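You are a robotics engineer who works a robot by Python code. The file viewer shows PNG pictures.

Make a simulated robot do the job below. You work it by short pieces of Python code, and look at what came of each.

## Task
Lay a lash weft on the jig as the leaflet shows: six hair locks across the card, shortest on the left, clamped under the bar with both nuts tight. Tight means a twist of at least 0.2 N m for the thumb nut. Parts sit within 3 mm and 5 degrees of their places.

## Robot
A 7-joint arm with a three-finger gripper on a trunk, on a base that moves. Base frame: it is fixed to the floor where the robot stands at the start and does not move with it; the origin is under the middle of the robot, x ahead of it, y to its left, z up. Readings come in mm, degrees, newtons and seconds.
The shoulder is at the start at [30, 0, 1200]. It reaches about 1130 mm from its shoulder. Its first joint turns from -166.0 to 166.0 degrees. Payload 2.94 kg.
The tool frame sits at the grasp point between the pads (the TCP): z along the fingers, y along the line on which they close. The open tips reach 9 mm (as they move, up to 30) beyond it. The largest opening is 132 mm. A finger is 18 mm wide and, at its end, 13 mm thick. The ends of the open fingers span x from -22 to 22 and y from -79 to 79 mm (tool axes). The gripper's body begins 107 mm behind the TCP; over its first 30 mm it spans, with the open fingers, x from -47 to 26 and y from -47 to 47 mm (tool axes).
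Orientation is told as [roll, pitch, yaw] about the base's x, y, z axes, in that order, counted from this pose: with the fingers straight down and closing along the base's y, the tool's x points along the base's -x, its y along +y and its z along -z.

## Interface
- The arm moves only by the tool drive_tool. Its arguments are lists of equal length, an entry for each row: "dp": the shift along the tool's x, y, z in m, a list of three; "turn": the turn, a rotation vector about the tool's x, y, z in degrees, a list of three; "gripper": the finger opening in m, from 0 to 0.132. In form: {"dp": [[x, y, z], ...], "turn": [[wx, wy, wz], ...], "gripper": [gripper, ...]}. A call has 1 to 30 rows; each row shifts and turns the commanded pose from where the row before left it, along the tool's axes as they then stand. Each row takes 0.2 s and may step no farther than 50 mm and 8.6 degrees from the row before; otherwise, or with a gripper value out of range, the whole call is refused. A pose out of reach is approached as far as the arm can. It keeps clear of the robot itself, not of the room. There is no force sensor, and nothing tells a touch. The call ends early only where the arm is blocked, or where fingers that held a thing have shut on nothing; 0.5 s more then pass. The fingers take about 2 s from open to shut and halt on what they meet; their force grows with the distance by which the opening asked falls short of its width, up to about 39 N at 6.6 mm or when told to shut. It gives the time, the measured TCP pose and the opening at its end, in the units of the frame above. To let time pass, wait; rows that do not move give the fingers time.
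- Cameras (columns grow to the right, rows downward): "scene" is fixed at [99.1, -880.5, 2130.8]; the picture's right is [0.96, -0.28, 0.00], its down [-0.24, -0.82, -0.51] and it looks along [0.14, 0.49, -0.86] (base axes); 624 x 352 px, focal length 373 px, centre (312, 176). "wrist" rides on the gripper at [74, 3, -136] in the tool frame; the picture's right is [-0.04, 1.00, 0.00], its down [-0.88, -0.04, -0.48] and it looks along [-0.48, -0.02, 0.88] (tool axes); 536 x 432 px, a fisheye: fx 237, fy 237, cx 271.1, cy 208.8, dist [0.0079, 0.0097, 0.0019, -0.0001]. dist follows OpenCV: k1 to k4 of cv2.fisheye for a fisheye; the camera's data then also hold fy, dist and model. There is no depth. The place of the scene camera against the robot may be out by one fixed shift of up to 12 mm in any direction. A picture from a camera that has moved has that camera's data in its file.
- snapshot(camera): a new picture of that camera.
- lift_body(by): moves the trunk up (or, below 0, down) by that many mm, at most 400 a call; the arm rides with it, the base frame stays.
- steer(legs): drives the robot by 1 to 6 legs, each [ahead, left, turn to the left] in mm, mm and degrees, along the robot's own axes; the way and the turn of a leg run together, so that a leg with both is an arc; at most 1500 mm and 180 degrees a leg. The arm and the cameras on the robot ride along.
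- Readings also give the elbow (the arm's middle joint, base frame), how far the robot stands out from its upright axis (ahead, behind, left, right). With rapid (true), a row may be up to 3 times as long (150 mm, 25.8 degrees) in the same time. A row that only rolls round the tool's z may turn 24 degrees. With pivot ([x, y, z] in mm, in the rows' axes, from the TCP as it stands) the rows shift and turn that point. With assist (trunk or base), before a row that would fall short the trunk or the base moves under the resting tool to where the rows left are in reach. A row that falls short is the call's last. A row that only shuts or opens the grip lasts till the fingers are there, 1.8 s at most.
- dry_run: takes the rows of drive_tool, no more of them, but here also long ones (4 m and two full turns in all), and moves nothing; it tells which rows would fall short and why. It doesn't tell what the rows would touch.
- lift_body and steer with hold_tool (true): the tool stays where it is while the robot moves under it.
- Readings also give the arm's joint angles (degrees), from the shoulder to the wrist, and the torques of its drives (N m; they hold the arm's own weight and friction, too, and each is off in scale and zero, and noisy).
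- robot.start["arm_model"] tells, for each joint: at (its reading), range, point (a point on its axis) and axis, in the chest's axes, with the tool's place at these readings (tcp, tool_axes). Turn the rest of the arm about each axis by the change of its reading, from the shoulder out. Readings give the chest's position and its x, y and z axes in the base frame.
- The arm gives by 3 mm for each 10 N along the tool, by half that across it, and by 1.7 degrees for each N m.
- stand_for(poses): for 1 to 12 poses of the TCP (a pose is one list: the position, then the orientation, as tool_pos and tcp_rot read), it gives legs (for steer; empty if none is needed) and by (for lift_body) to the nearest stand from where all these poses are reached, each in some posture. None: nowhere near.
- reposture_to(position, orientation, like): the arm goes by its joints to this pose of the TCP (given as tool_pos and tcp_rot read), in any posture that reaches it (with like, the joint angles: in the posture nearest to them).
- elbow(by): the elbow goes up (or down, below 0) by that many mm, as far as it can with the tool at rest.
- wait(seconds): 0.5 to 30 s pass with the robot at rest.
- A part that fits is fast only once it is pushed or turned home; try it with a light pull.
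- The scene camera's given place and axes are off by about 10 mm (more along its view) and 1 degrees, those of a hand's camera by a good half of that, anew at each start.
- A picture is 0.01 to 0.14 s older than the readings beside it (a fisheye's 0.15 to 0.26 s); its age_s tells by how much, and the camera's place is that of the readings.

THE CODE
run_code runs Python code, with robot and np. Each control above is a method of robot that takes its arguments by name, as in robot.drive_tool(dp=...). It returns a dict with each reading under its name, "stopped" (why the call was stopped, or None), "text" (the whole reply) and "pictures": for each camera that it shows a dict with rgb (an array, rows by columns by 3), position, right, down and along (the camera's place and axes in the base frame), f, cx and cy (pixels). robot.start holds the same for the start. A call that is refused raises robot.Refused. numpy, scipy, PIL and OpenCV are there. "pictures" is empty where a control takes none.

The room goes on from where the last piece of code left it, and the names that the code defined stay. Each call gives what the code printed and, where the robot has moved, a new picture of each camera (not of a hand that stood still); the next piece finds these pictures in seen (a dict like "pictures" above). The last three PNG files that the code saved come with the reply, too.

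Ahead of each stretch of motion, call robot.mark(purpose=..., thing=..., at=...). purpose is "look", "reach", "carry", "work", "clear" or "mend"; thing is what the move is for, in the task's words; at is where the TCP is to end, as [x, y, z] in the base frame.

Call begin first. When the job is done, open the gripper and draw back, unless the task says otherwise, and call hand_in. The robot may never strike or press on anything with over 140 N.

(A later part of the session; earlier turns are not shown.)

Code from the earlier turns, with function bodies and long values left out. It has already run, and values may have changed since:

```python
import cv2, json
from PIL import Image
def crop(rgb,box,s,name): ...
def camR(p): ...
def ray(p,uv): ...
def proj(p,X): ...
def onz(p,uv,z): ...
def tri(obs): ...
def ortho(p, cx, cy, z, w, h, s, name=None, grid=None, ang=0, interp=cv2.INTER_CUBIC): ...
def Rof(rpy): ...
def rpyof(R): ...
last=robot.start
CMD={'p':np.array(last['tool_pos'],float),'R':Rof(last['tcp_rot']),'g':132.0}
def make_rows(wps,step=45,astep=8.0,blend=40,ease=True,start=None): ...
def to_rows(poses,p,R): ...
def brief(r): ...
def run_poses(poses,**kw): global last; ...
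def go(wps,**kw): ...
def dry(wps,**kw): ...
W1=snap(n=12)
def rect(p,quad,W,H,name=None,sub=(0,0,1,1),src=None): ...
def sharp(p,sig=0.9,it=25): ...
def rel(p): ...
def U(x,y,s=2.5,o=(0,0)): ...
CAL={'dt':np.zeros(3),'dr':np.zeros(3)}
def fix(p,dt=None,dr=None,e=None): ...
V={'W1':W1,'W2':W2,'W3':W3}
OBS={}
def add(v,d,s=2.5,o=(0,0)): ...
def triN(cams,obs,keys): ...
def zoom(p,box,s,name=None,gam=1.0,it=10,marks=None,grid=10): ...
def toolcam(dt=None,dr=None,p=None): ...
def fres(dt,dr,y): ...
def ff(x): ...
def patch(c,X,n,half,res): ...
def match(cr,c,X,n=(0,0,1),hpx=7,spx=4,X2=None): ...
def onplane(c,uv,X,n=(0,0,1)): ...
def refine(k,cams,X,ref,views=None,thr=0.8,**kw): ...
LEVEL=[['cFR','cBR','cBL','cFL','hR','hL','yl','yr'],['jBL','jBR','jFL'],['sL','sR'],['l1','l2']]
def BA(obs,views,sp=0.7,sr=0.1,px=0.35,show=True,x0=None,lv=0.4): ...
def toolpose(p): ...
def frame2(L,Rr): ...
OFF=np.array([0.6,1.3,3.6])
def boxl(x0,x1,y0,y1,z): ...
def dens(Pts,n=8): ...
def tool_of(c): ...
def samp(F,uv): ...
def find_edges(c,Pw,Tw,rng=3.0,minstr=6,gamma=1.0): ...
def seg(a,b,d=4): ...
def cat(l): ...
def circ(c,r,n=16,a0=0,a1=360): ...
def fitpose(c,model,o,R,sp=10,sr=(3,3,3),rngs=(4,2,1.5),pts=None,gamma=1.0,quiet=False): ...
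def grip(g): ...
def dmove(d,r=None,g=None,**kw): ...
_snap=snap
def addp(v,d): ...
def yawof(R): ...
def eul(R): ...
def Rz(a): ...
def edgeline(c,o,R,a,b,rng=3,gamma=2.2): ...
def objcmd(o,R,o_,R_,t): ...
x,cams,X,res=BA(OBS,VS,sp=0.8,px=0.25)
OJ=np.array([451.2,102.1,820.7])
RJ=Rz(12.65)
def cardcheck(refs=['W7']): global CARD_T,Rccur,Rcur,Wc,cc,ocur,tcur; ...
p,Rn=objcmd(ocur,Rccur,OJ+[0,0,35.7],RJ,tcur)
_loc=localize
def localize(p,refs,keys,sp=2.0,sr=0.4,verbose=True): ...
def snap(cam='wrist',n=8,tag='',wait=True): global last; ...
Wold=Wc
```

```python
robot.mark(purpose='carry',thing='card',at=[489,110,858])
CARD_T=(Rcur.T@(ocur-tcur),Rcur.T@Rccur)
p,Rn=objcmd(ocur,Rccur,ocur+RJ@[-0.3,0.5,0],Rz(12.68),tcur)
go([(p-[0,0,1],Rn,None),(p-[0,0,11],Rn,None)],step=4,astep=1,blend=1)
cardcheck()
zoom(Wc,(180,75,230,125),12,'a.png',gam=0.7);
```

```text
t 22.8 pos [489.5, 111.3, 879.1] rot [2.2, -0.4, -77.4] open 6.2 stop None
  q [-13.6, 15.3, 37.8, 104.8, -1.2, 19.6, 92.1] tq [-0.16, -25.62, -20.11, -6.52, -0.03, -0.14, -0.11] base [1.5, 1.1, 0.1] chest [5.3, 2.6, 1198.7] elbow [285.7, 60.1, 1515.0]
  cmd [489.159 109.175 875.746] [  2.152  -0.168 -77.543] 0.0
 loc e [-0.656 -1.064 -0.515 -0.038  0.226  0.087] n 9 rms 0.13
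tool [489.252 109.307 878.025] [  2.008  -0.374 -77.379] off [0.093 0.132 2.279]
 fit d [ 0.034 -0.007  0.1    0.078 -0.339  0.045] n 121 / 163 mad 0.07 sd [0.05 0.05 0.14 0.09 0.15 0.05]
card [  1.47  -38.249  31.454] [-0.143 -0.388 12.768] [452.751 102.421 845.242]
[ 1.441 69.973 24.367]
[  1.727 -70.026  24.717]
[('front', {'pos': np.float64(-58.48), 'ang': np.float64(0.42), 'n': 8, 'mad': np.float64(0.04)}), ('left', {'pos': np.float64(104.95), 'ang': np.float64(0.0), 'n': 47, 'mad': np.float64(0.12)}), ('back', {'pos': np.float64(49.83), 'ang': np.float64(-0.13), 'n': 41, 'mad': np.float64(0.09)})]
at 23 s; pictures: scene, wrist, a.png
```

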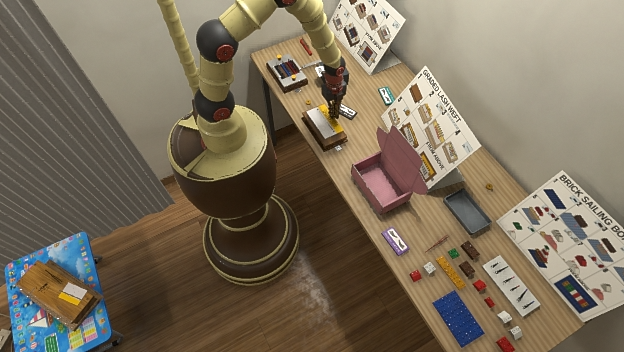

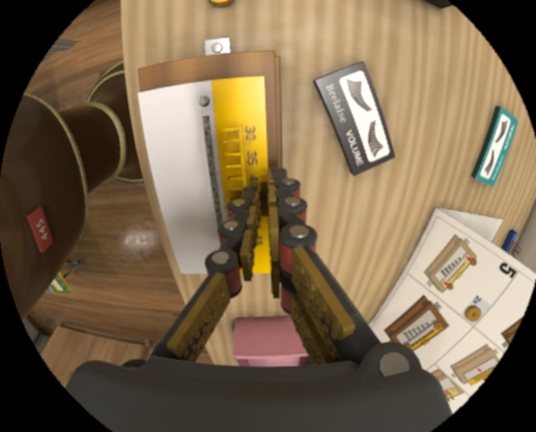

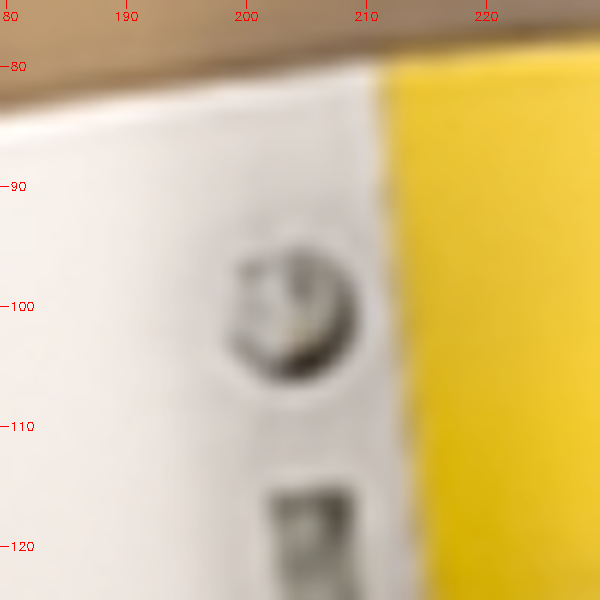

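```python
dmove(RJ@[-0.5,0.4,-20.5],step=6)
cardcheck(); brief(last)
```

```text
t 24.9 pos [489.3, 111.4, 858.5] rot [1.9, -0.2, -77.4] open 6.2 stop None
  q [-13.6, 17.4, 38.7, 103.6, -0.7, 18.2, 91.7] tq [-0.85, -24.42, -18.8, -5.48, -0.11, 0.15, -0.05] base [1.5, 1.1, 0.1] chest [5.5, 2.5, 1198.7] elbow [297.8, 64.4, 1502.1]
  cmd [488.583 109.456 855.246] [  2.152  -0.168 -77.543] 0.0
 loc e [-0.282 -1.395 -1.196 -0.048  0.264  0.073] n 9 rms 0.17
tool [488.489 109.646 859.009] [  1.617  -0.164 -77.426] off [-0.094  0.19   3.764]
 fit d [-0.02   0.027  0.128  0.018  0.089  0.009] n 121 / 163 mad 0.09 sd [0.05 0.05 0.14 0.09 0.16 0.05]
card [  1.516 -38.294  31.424] [ 0.007  0.43  12.682] [451.685 102.896 826.513]
[ 0.609 70.67   5.822]
[  0.686 -69.33    5.805]
[('front', {'pos': np.float64(-58.81), 'ang': np.float64(-0.36), 'n': 8, 'mad': np.float64(0.02)}), ('left', {'pos': np.float64(104.88), 'ang': np.float64(0.01), 'n': 46, 'mad': np.float64(0.11)}), ('back', {'pos': np.float64(50.02), 'ang': np.float64(0.02), 'n': 42, 'mad': np.float64(0.06)})]
t 25.4 pos [489.3, 111.5, 858.4] rot [1.9, -0.2, -77.4] open 6.2 stop None
  q [-13.6, 17.4, 38.7, 103.6, -0.7, 18.1, 91.7] tq [-0.66, -25.37, -17.93, -4.78, -0.1, 0.05, -0.01] base [1.5, 1.1, 0.1] chest [5.5, 2.4, 1198.7] elbow [297.8, 64.4, 1502.1]
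  cmd [488.583 109.456 855.246] [  2.152  -0.168 -77.543] 0.0
at 25 s; pictures: scene, wrist
```

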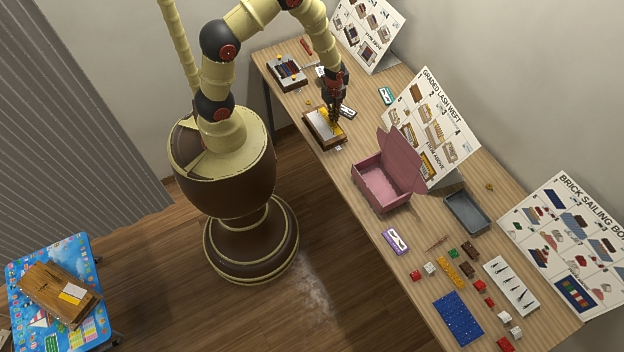

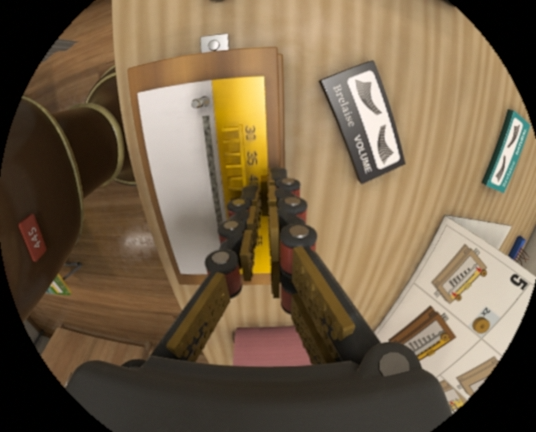

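```python
W9=Wc; c9=cc
robot.mark(purpose='clear',thing='card',at=[445,80,950])
run_poses([(CMD['p']+[0,0,0.5],CMD['R'],12),(CMD['p']+[0,0,1],CMD['R'],16),(CMD['p']+[0,0,2],CMD['R'],18),(CMD['p']+[0,0,3],CMD['R'],20)])
go([(CMD['p']+[0,0,45],None,30),(np.array([445,80,950])-OFF,(0,0,12),60)],step=30,blend=20)
W10=snap(); V['W10']=W10; S10=snap('scene')
zoom(W10,(0,0,536,432),2.5,'a.png',grid=50);
```

```text
t 27.5 pos [487.6, 110.7, 860.6] rot [2.1, -0.2, -77.4] open 19.7 stop None
  q [-13.6, 17.0, 38.7, 104.0, -1.0, 17.9, 92.0] tq [-0.05, -26.27, -19.4, -5.94, 0.01, -0.16, -0.02] base [1.5, 1.1, 0.1] chest [5.3, 2.6, 1198.6] elbow [296.0, 64.5, 1506.3]
  cmd [488.583 109.456 858.246] [  2.152  -0.168 -77.543] 20
t 31.0 pos [445.2, 80.5, 948.8] rot [0.1, 0.0, 12.0] open 60.8 stop None
  q [-10.8, 4.3, 35.5, 112.9, 0.3, 27.2, -1.5] tq [0.09, -20.27, -18.9, -7.93, 0.0, 0.07, 0.05] base [1.5, 1.1, 0.1] chest [4.5, 2.2, 1198.7] elbow [217.8, 36.3, 1569.4]
  cmd [444.4  78.7 946.4] [ 0.  0. 12.] 60.0
at 32 s; pictures: scene, wrist, a.png
```

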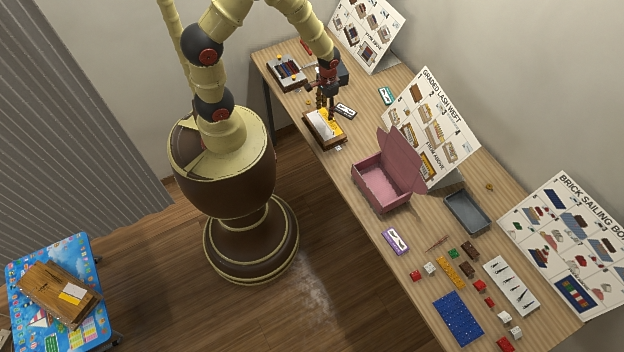

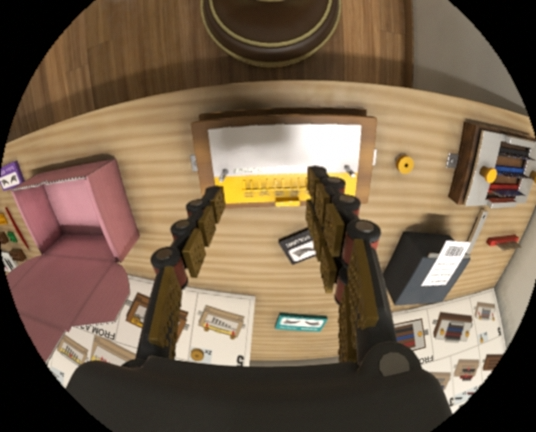

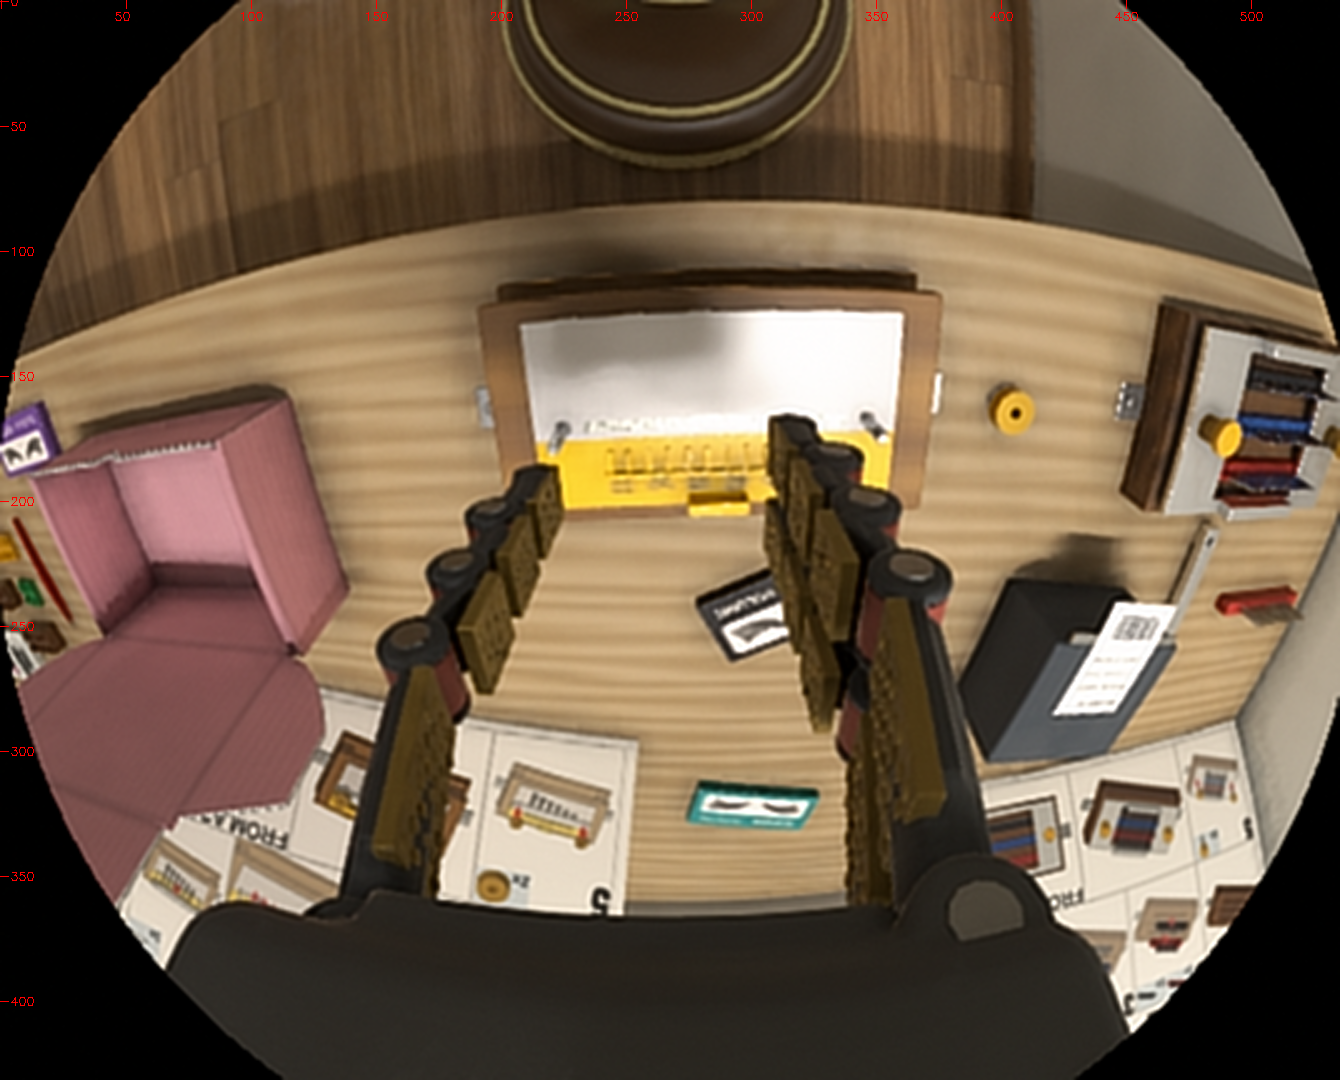

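```python
c10=fix(W10); cams['W10']=c10
for k in ('t1','t2','p5','n5','d5'): print(k,refine(k,cams,X[k],'W6',['W10'],spx=4))
print(refine('nut1',cams,X['nut1'],'W6',['W10'],spx=4), refine('lab',cams,X['lab'],'W3',['W10'],spx=4))
CARDJ=cat([seg((-47,83,0),(39,83,0)),seg((-47,-83,0),(39,-83,0)),seg((-49,-80,0),(-49,80,0)),seg((41,-80,0),(41,-22,0)),seg((41,20,0),(41,80,0)),seg((6,-62,0),(6,62,0),4)])
o5,R5=fitpose(c10,CARDJ,ocur,Rccur,sr=(.3,.3,3),gamma=2.2); print(o5,eul(R5))
CP=dict(kFR=(-49,-83,0),kBR=(41,-83,0),kBL=(41,83,0),kFL=(-49,83,0),kL=(6,83,0),kR=(6,-83,0))
addp('W10',{k:proj(c10,o5+R5@np.array(m,float)) for k,m in CP.items()})
V['W9']=W9; cams['W9']=c9
addp('W9',{k:proj(c9,ocur+Rccur@np.array(m,float)) for k,m in CP.items()})
for k in ('l1','l2','t1','t2','p5','n5','d5','jBL','jFL'): print(k,refine(k,cams,X[k],'W7',['W9'],spx=3))
LEVEL.append(list(CP))
VS=['W1','W2','W3','W4','W6','W7','W9','W10']
x,cams,X,res=BA(OBS,VS,sp=0.8,sr=0.12,px=0.25)
print(np.linalg.norm(X['kL']-X['kR']),np.linalg.norm(X['kFL']-X['kBL']))
print(robot.stand_for(poses=[[470,110,860,0,0,12],[920,-825,830,0,0,15],[880,-660,830,0,0,10]])['text'])
```

```text
t1 [('W10', [-0.3, 0.4], 0.94)]
t2 [('W10', [-0.1, 0.4], 0.94)]
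p5 [('W10', [0.6, 0.7], 0.96)]
n5 [('W10', [0.4, 0.4], 0.98)]
d5 [('W10', 'fail', 0.66)]
[('W10', [0.8, 3.3], 0.82)] [('W10', [-0.5, 0.3], 0.99)]
 fit d [ 0.11   0.045  1.596  0.043 -0.028 -0.208] n 122 / 148 mad 0.1 sd [0.07 0.11 0.17 0.23 0.19 0.07]
[451.794 102.941 828.109] [ 0.049  0.402 12.473]
l1 [('W9', [0.1, -0.2], 1.0)]
l2 [('W9', [0.2, 0.3], 0.99)]
t1 [('W9', [-0.0, -0.1], 1.0)]
t2 [('W9', [-0.1, 0.1], 1.0)]
p5 [('W9', [0.0, 0.1], 0.99)]
n5 [('W9', [0.0, -0.0], 0.99)]
d5 [('W9', [-0.1, -0.1], 1.0)]
jBL [('W9', [-0.4, -0.3], 0.98)]
jFL [('W9', [0.1, 0.1], 0.96)]
cal [ 0.575  5.165  6.462  0.409 -0.137 -0.553] sd [0.38  0.262 1.079 0.068 0.074 0.077] cost 73.9 fing [ 8.791 12.916  0.389 28.529 18.399  8.5  ]
W1 [-0.385 -0.044 -0.405  0.004  0.058 -0.036] tcp-cam [ 0.156  0.47  -0.057] rms 0.15 14
W2 [-0.007  0.323 -0.888 -0.049  0.007  0.033] tcp-cam [-0.423  0.833 -1.043] rms 0.15 22
W3 [-1.048 -0.619  0.312  0.068 -0.051 -0.125] tcp-cam [-0.745 -0.421 -0.36 ] rms 0.14 19
W4 [ 0.24   0.939  1.567 -0.124 -0.069 -0.05 ] tcp-cam [-0.296 -0.405 -0.822] rms 0.14 13
W6 [ 1.649  1.29  -0.106  0.106 -0.023  0.003] tcp-cam [-0.249  0.067 -0.715] rms 0.17 13
W7 [ 0.413 -0.353  0.75   0.02  -0.147 -0.03 ] tcp-cam [ 0.053 -0.075 -0.6  ] rms 0.11 9
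W9 [-0.053 -0.847 -1.019 -0.003  0.139  0.01 ] tcp-cam [ 0.026  0.365 -1.8  ] rms 0.11 15
W10 [-0.81  -0.69  -0.212  0.018  0.008  0.13 ] tcp-cam [-0.415  0.107 -0.885] rms 0.1 12
cFR [652.463 141.348 781.929]
cBR [740.119 164.129 781.954]
cBL [698.353 325.855 781.901]
cFL [610.746 303.271 781.933]
hR [696.931 166.453 781.949]
hL [661.73  302.914 781.987]
jBL [477.421 216.381 819.742]
jFL [372.583 192.551 822.15 ]
l1 [561.226 202.625 789.298]
l2 [593.501 158.857 789.032]
o1 [785.114 408.677 836.812]
o2 [787.878 388.6   837.371]
yl [664.302 317.073 781.973]
yr [706.048 155.282 781.95 ]
lab [588.934 358.64  854.131]
p5 [750.909  46.454 829.393]
sL [436.348 170.797 846.675]
bL [436.729 171.356 822.384]
sR [468.635  36.037 849.716]
bR [467.626  35.352 822.422]
t1 [782.554 234.922 788.837]
t2 [782.53  187.132 788.496]
n5 [785.801  11.829 889.882]
d5 [783.318  88.491 891.547]
nut1 [421.956 272.156 791.39 ]
kFR [421.765  10.067 825.336]
kBR [510.654  29.875 824.807]
kBL [474.102 193.776 825.055]
kFL [385.296 174.028 825.305]
kL [439.6   186.104 825.129]
kR [476.087  22.172 825.013]
167.94427439033637 90.97593075887532
legs: [[300.0, -525.0, 0.0]]
by: 100.0
at 32 s; pictures: scene, wrist
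```

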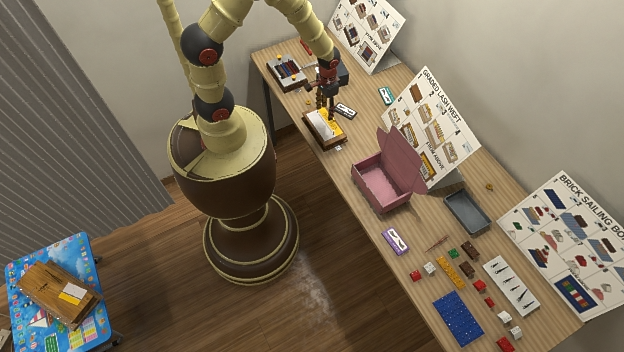

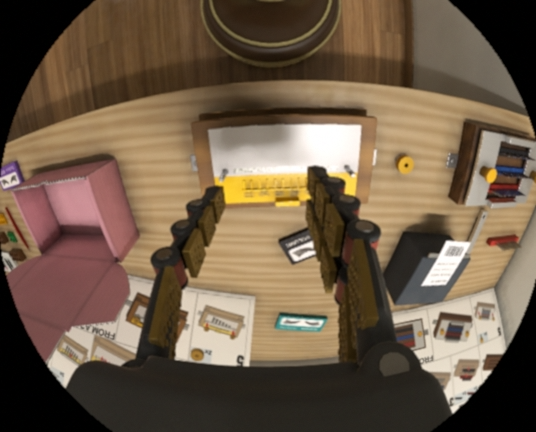

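```python
CAL['dt'],CAL['dr']=x[:3].copy(),x[3:6].copy(); FY=x[-6:].copy()
def steer(legs):
    global last
    b0=np.array(last['robot x, y, heading']); last=robot.steer(legs=legs); b1=np.array(last['robot x, y, heading'])
    dR=Rz(b1[2]-b0[2]); CMD['p']=np.r_[b1[:2],0]+dR@(CMD['p']-np.r_[b0[:2],0]); CMD['R']=dR@CMD['R']; brief(last)
    if last['stopped']: raise RuntimeError(last['text'])
robot.mark(purpose='reach',thing='hair locks',at=[860,-760,890])
steer([[158,-541,0]])
wp=[((700,-620,935),(0,0,12),60),(np.array([850,-755,900])-OFF,(0,0,12),60)]
r=dry(wp)
if 'every row is in reach' in r['text']:
    go(wp,step=40)
    W11=snap(); V['W11']=W11; S11=snap('scene')
    zoom(W11,(0,0,536,432),2.5,'a.png',grid=50);
```

```text
t 34.9 pos [603.1, -458.2, 949.5] rot [0.0, 0.0, 12.0] open 60.8 stop None
  q [-10.8, 4.3, 35.5, 112.9, 0.3, 27.1, -1.4] tq [0.8, -20.64, -19.33, -7.76, -0.03, 0.19, -0.07] base [158.3, -538.2, 0.1] chest [162.5, -536.1, 1198.0] elbow [376.4, -503.8, 1566.8]
  cmd [ 601.2 -460.6  946.4] [ 0.  0. 12.] 60.0
11 rows
every row is in reach
t 38.3 pos [853.3, -754.2, 897.4] rot [0.2, 0.0, 12.0] open 60.8 stop None
  q [18.2, 40.8, 23.5, 69.9, 0.3, 45.6, -30.4] tq [-0.34, -38.99, -25.14, -10.68, -0.08, 0.05, 0.02] base [158.2, -538.0, 0.1] chest [166.4, -540.1, 1199.4] elbow [535.0, -655.1, 1434.4]
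  cmd [ 849.4 -756.3  896.4] [ 0.  0. 12.] 60.0
at 39 s; pictures: scene, wrist, a.png
```

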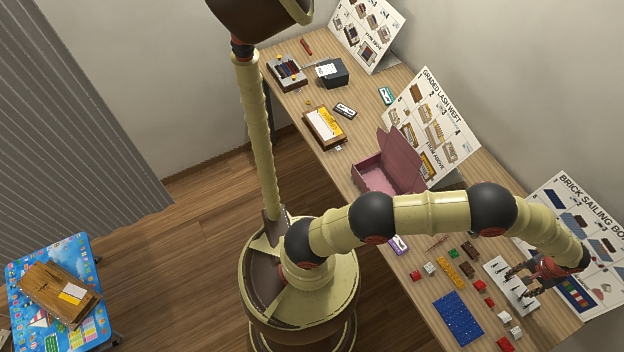

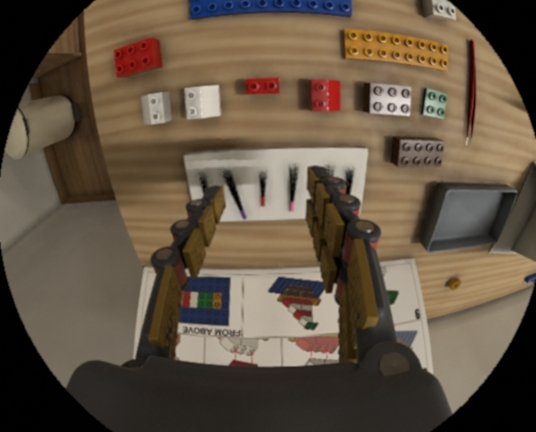

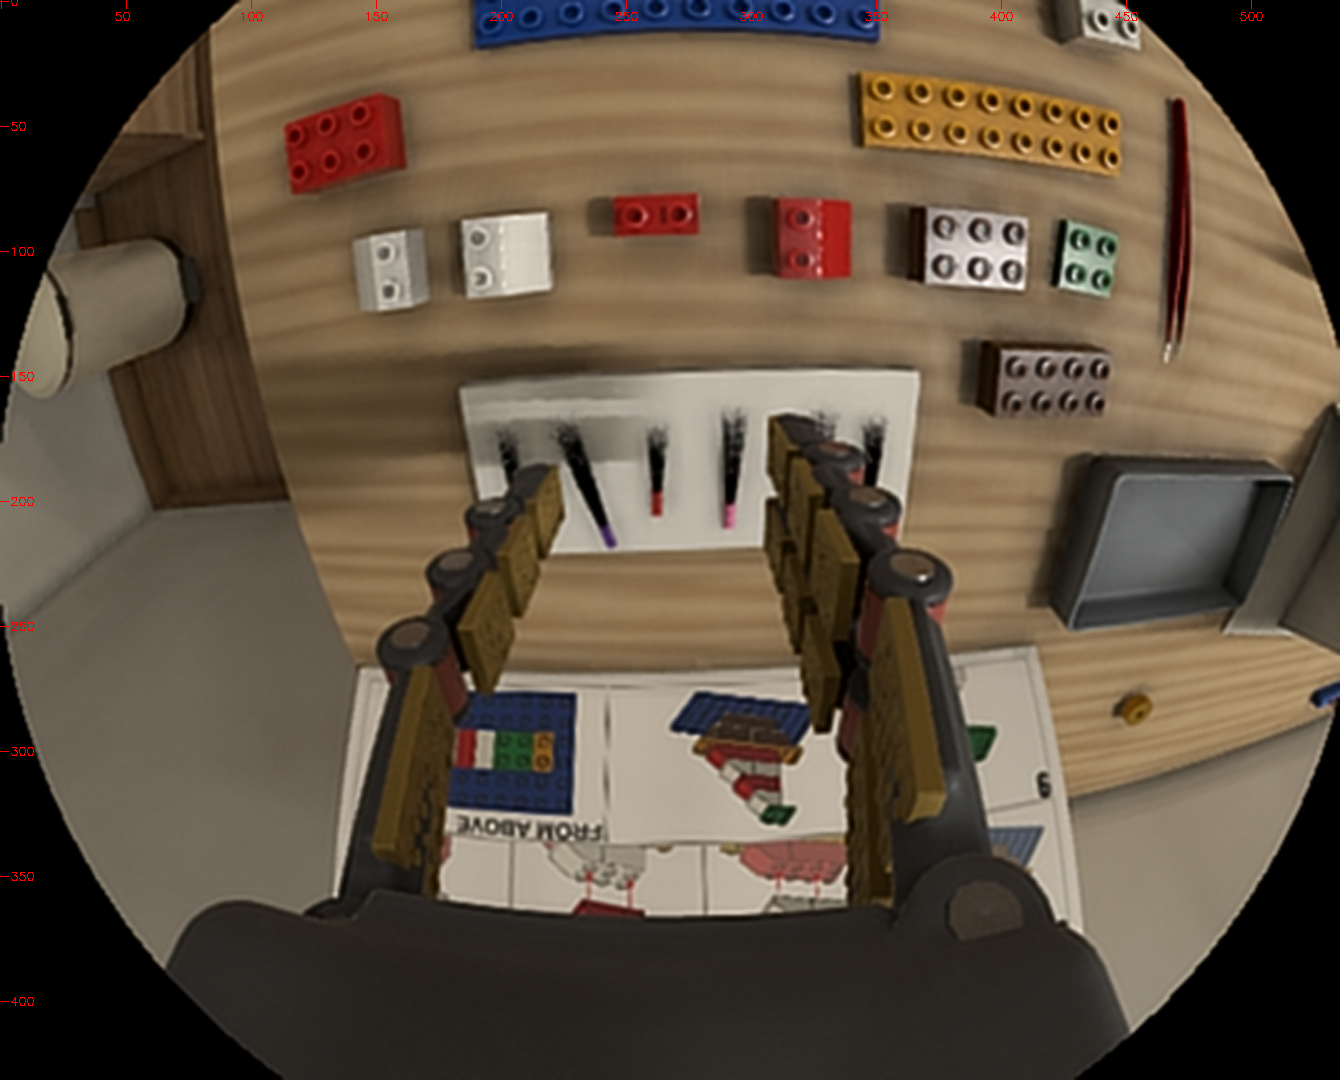

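```python
c11=fix(W11); cams['W11']=c11
for nm,a,b in (('FL',(919,371),(166,337)),('FR',(461,385),(77,387)),('green',(1092,257),(194,252)),('brown',(1057,385),(208,318)),('pink',(729,517),(156,412)),('lf',(1036,646),(333,447))):
    print(nm,tri([(c11,U(*a)),(cams['W1'],U(*b))]))
Image.fromarray(np.vstack([ortho(sharp(c11,it=10),870,-755,792,240,100,5,grid=20,ang=12),ortho(S10,876,-743,792,240,100,5,grid=20,ang=12)])).save('a.png')
zoom(W11,(210,155,310,230),13,'b.png',gam=0.7);
zoom(W1,(20,125,100,190),13,'c.png',gam=0.8);
```

```text
FL (array([ 813.426, -652.176,  788.811]), [array([-0. , -1.1]), array([0.2, 0.4])])
FR (array([ 857.863, -846.293,  784.481]), [array([0. , 0.2]), array([-0. , -0.1])])
green (array([ 737.966, -578.913,  785.063]), [array([ 0. , -0.6]), array([0.2, 0.3])])
brown (array([ 799.44 , -583.398,  793.503]), [array([ 0., -2.]), array([0.4, 1. ])])
pink (array([ 896.977, -719.064,  792.155]), [array([ 0. , -0.3]), array([0. , 0.1])])
lf (array([ 955.565, -507.277,  784.289]), [array([-0. ,  0.6]), array([-0. , -0.4])])
at 39 s; pictures: a.png, b.png, c.png
```

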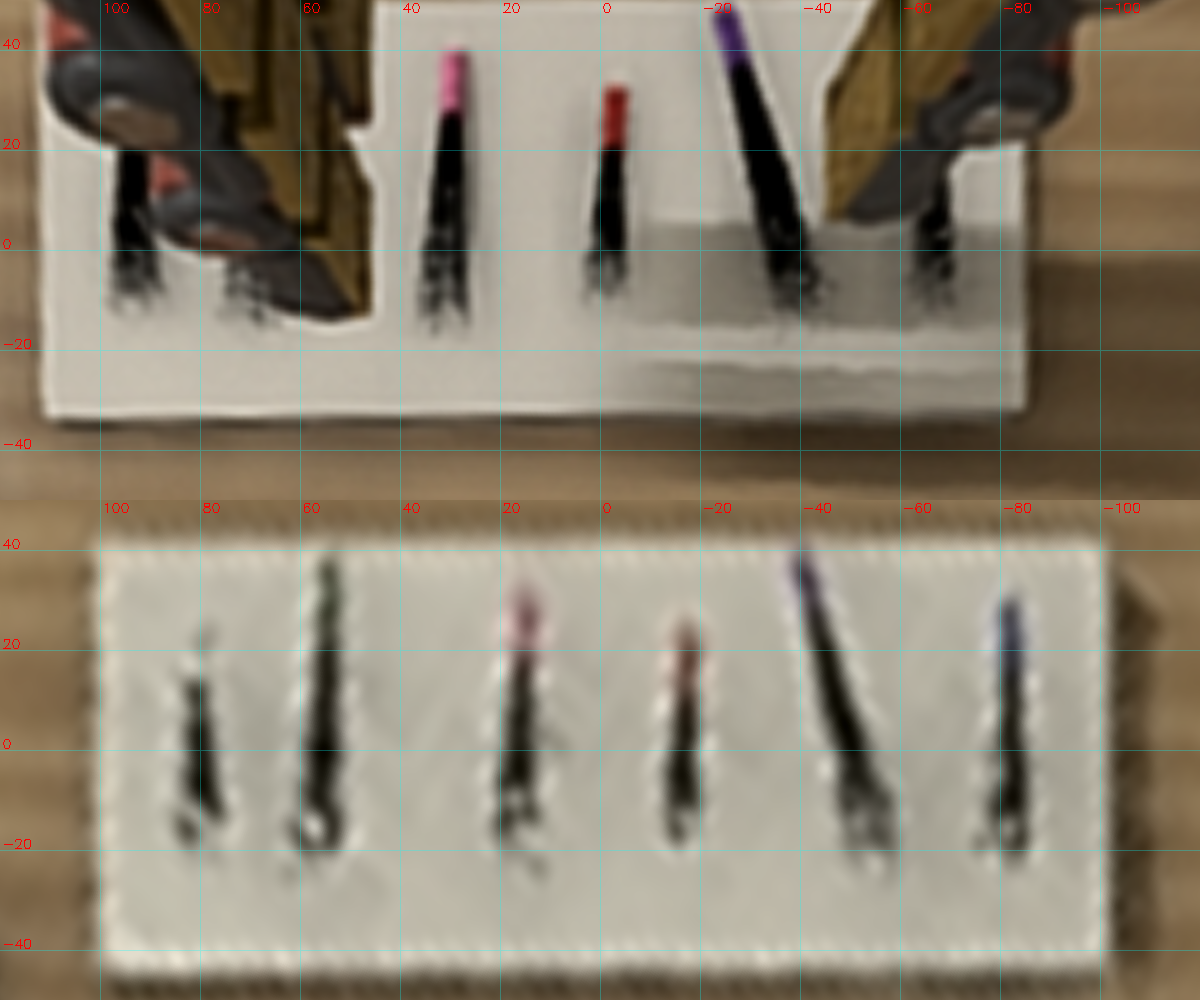

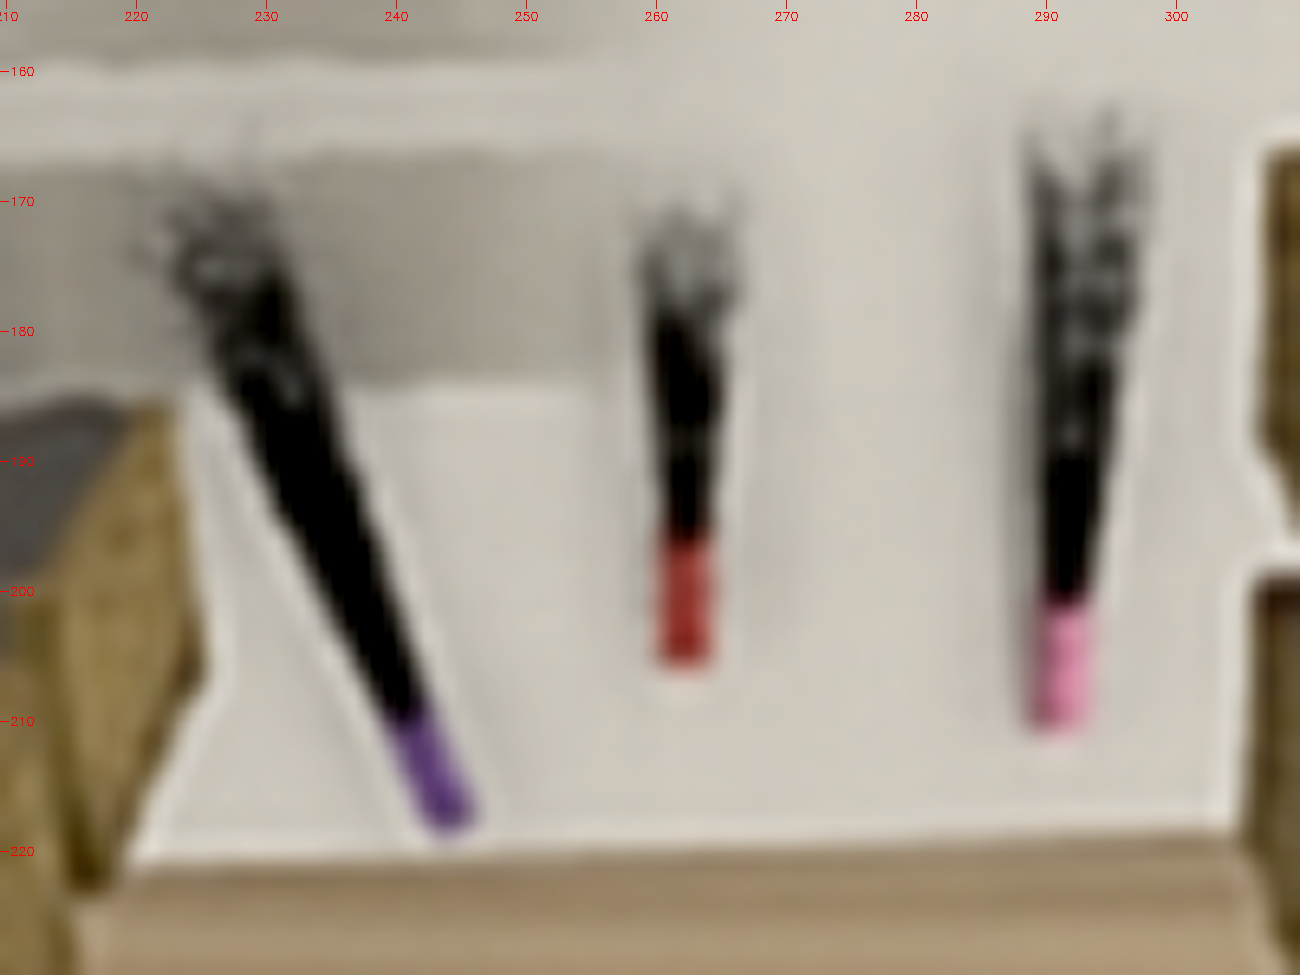

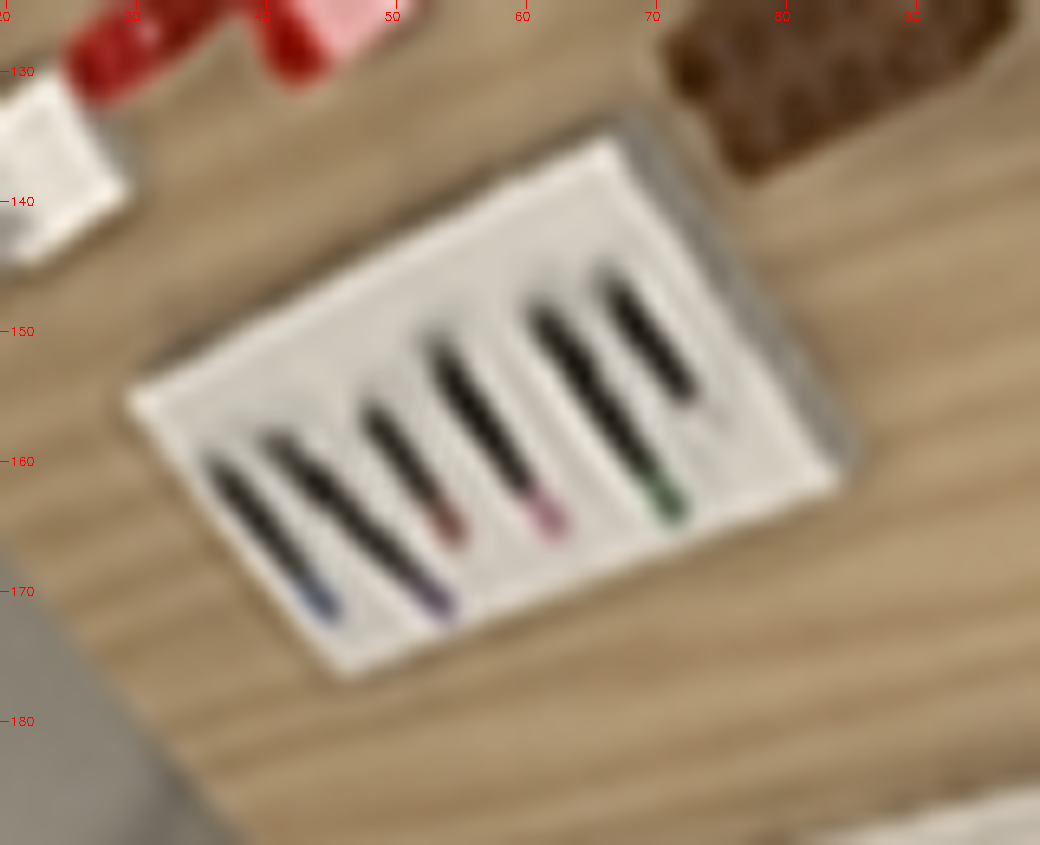

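```python
tc=toolcam()
for nm,uv,xx in (('2f pad tip',(267.5,167.2),21.7),('2f outer tip',(286.3,168),21.7),('2f k1 outer',(299.8,184.5),21.7),('2f k1 c',(287.5,183.5),21.7),('2f k2 outer',(306.7,205),21.7),('th outer tip',(242,188),8.8),('th tip',(256,184.7),8.8),('th k1 outer',(227,206),8.8)):
    print(nm,onplane(tc,uv,np.array([xx,0,0]),(1,0,0)))
OK_,RK=frame2(X['kL'],X['kR']); OK_=OK_-RK@[6.06,0,0]; print(OK_,yawof(RK))
c9,c10=cams['W9'],cams['W10']
def enh(im):
    g=im.astype(np.float32)[...,:2].mean(2); g=g-cv2.GaussianBlur(g,(0,0),25); return np.clip(im*0.5+64+g[...,None]*3,0,255).astype(np.uint8)
oo=OK_+RK@[20,0,0]
Image.fromarray(np.vstack([ortho(sharp(c,it=15),oo[0],oo[1],OK_[2],120,40,12,grid=10,ang=yawof(RK)) for c in (c9,c10)])).save('a.png')
```

```text
2f pad tip [21.7    2.91  28.938]
2f outer tip [21.7   15.952 26.095]
2f k1 outer [21.7  22.17 -3.9 ]
2f k1 c [21.7   15.173 -1.994]
2f k2 outer [ 21.7    22.893 -29.391]
th outer tip [  8.8   -15.525  23.334]
th tip [ 8.8  -5.91 28.52]
th k1 outer [  8.8   -21.67   -3.507]
[451.928 102.822 825.071] 12.548183329901592
at 39 s; pictures: a.png
```

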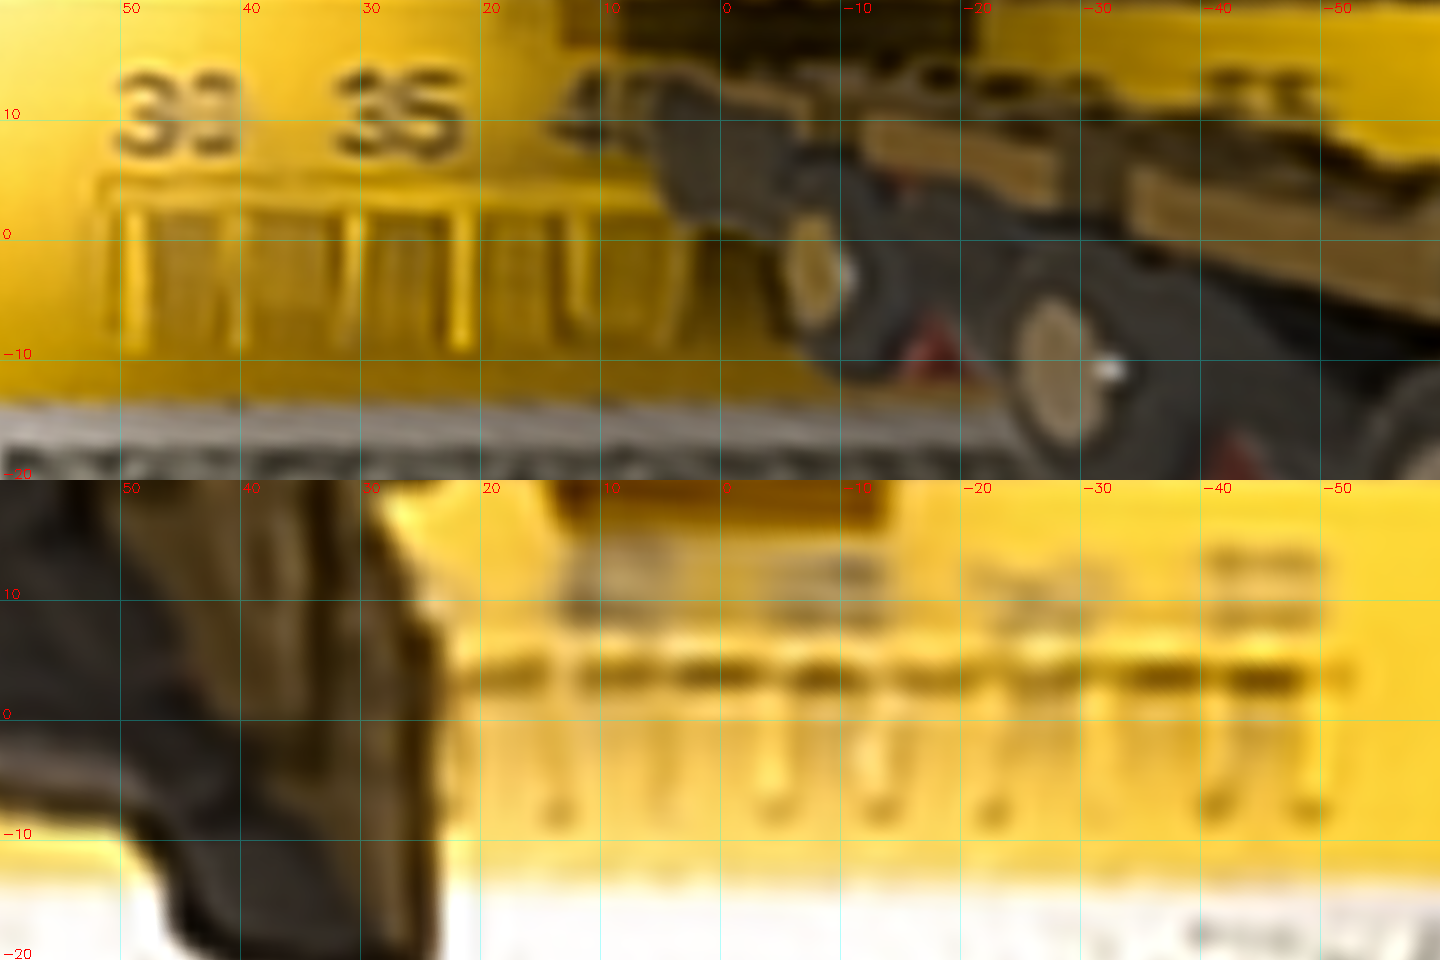

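```python
OFF=np.array([3.0,1.8,2.0])
e_=onplane(c11,(244.3,218),np.array([0,0,791.])); t_=onplane(c11,(226.5,173),np.array([0,0,791.]))
yw=np.degrees(np.arctan2(*(e_-t_)[1::-1])); g_=e_-Rz(yw)@[12,0,0]; print(e_,yw,g_)
robot.mark(purpose='reach',thing='longest hair lock (purple sleeve)',at=[g_[0],g_[1],818])
go([(np.r_[g_[:2],842]-OFF,(0,0,yw),14)],step=14)
W12=snap(); V['W12']=W12; brief(last)
zoom(W12,(0,0,536,432),2.5,'a.png',grid=50);
zoom(W12,(200,110,330,230),9,'b.png',gam=0.7);
```

```text
[ 922.519 -769.393  791.   ] 26.513833339105123 [ 911.781 -774.75   791.   ]
t 41.6 pos [910.0, -774.1, 841.7] rot [0.2, 0.3, 26.6] open 13.8 stop None
  q [18.1, 55.2, 18.8, 55.9, 0.0, 50.1, -44.7] tq [-0.09, -42.25, -26.37, -11.29, -0.07, 0.17, -0.02] base [158.2, -538.0, 0.1] chest [166.9, -541.5, 1199.2] elbow [578.5, -669.5, 1348.6]
  cmd [ 908.781 -776.55   840.   ] [ 0.     0.    26.514] 14.0
t 42.1 pos [910.0, -774.0, 841.4] rot [0.2, 0.4, 26.6] open 13.8 stop None
  q [18.1, 55.3, 18.7, 55.8, 0.0, 50.1, -44.7] tq [-0.03, -43.19, -25.88, -11.02, -0.01, 0.06, -0.01] base [158.2, -538.0, 0.1] chest [167.0, -541.4, 1199.1] elbow [578.5, -669.5, 1348.6]
  cmd [ 908.781 -776.55   840.   ] [ 0.     0.    26.514] 14.0
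at 42 s; pictures: scene, wrist, a.png, b.png
```

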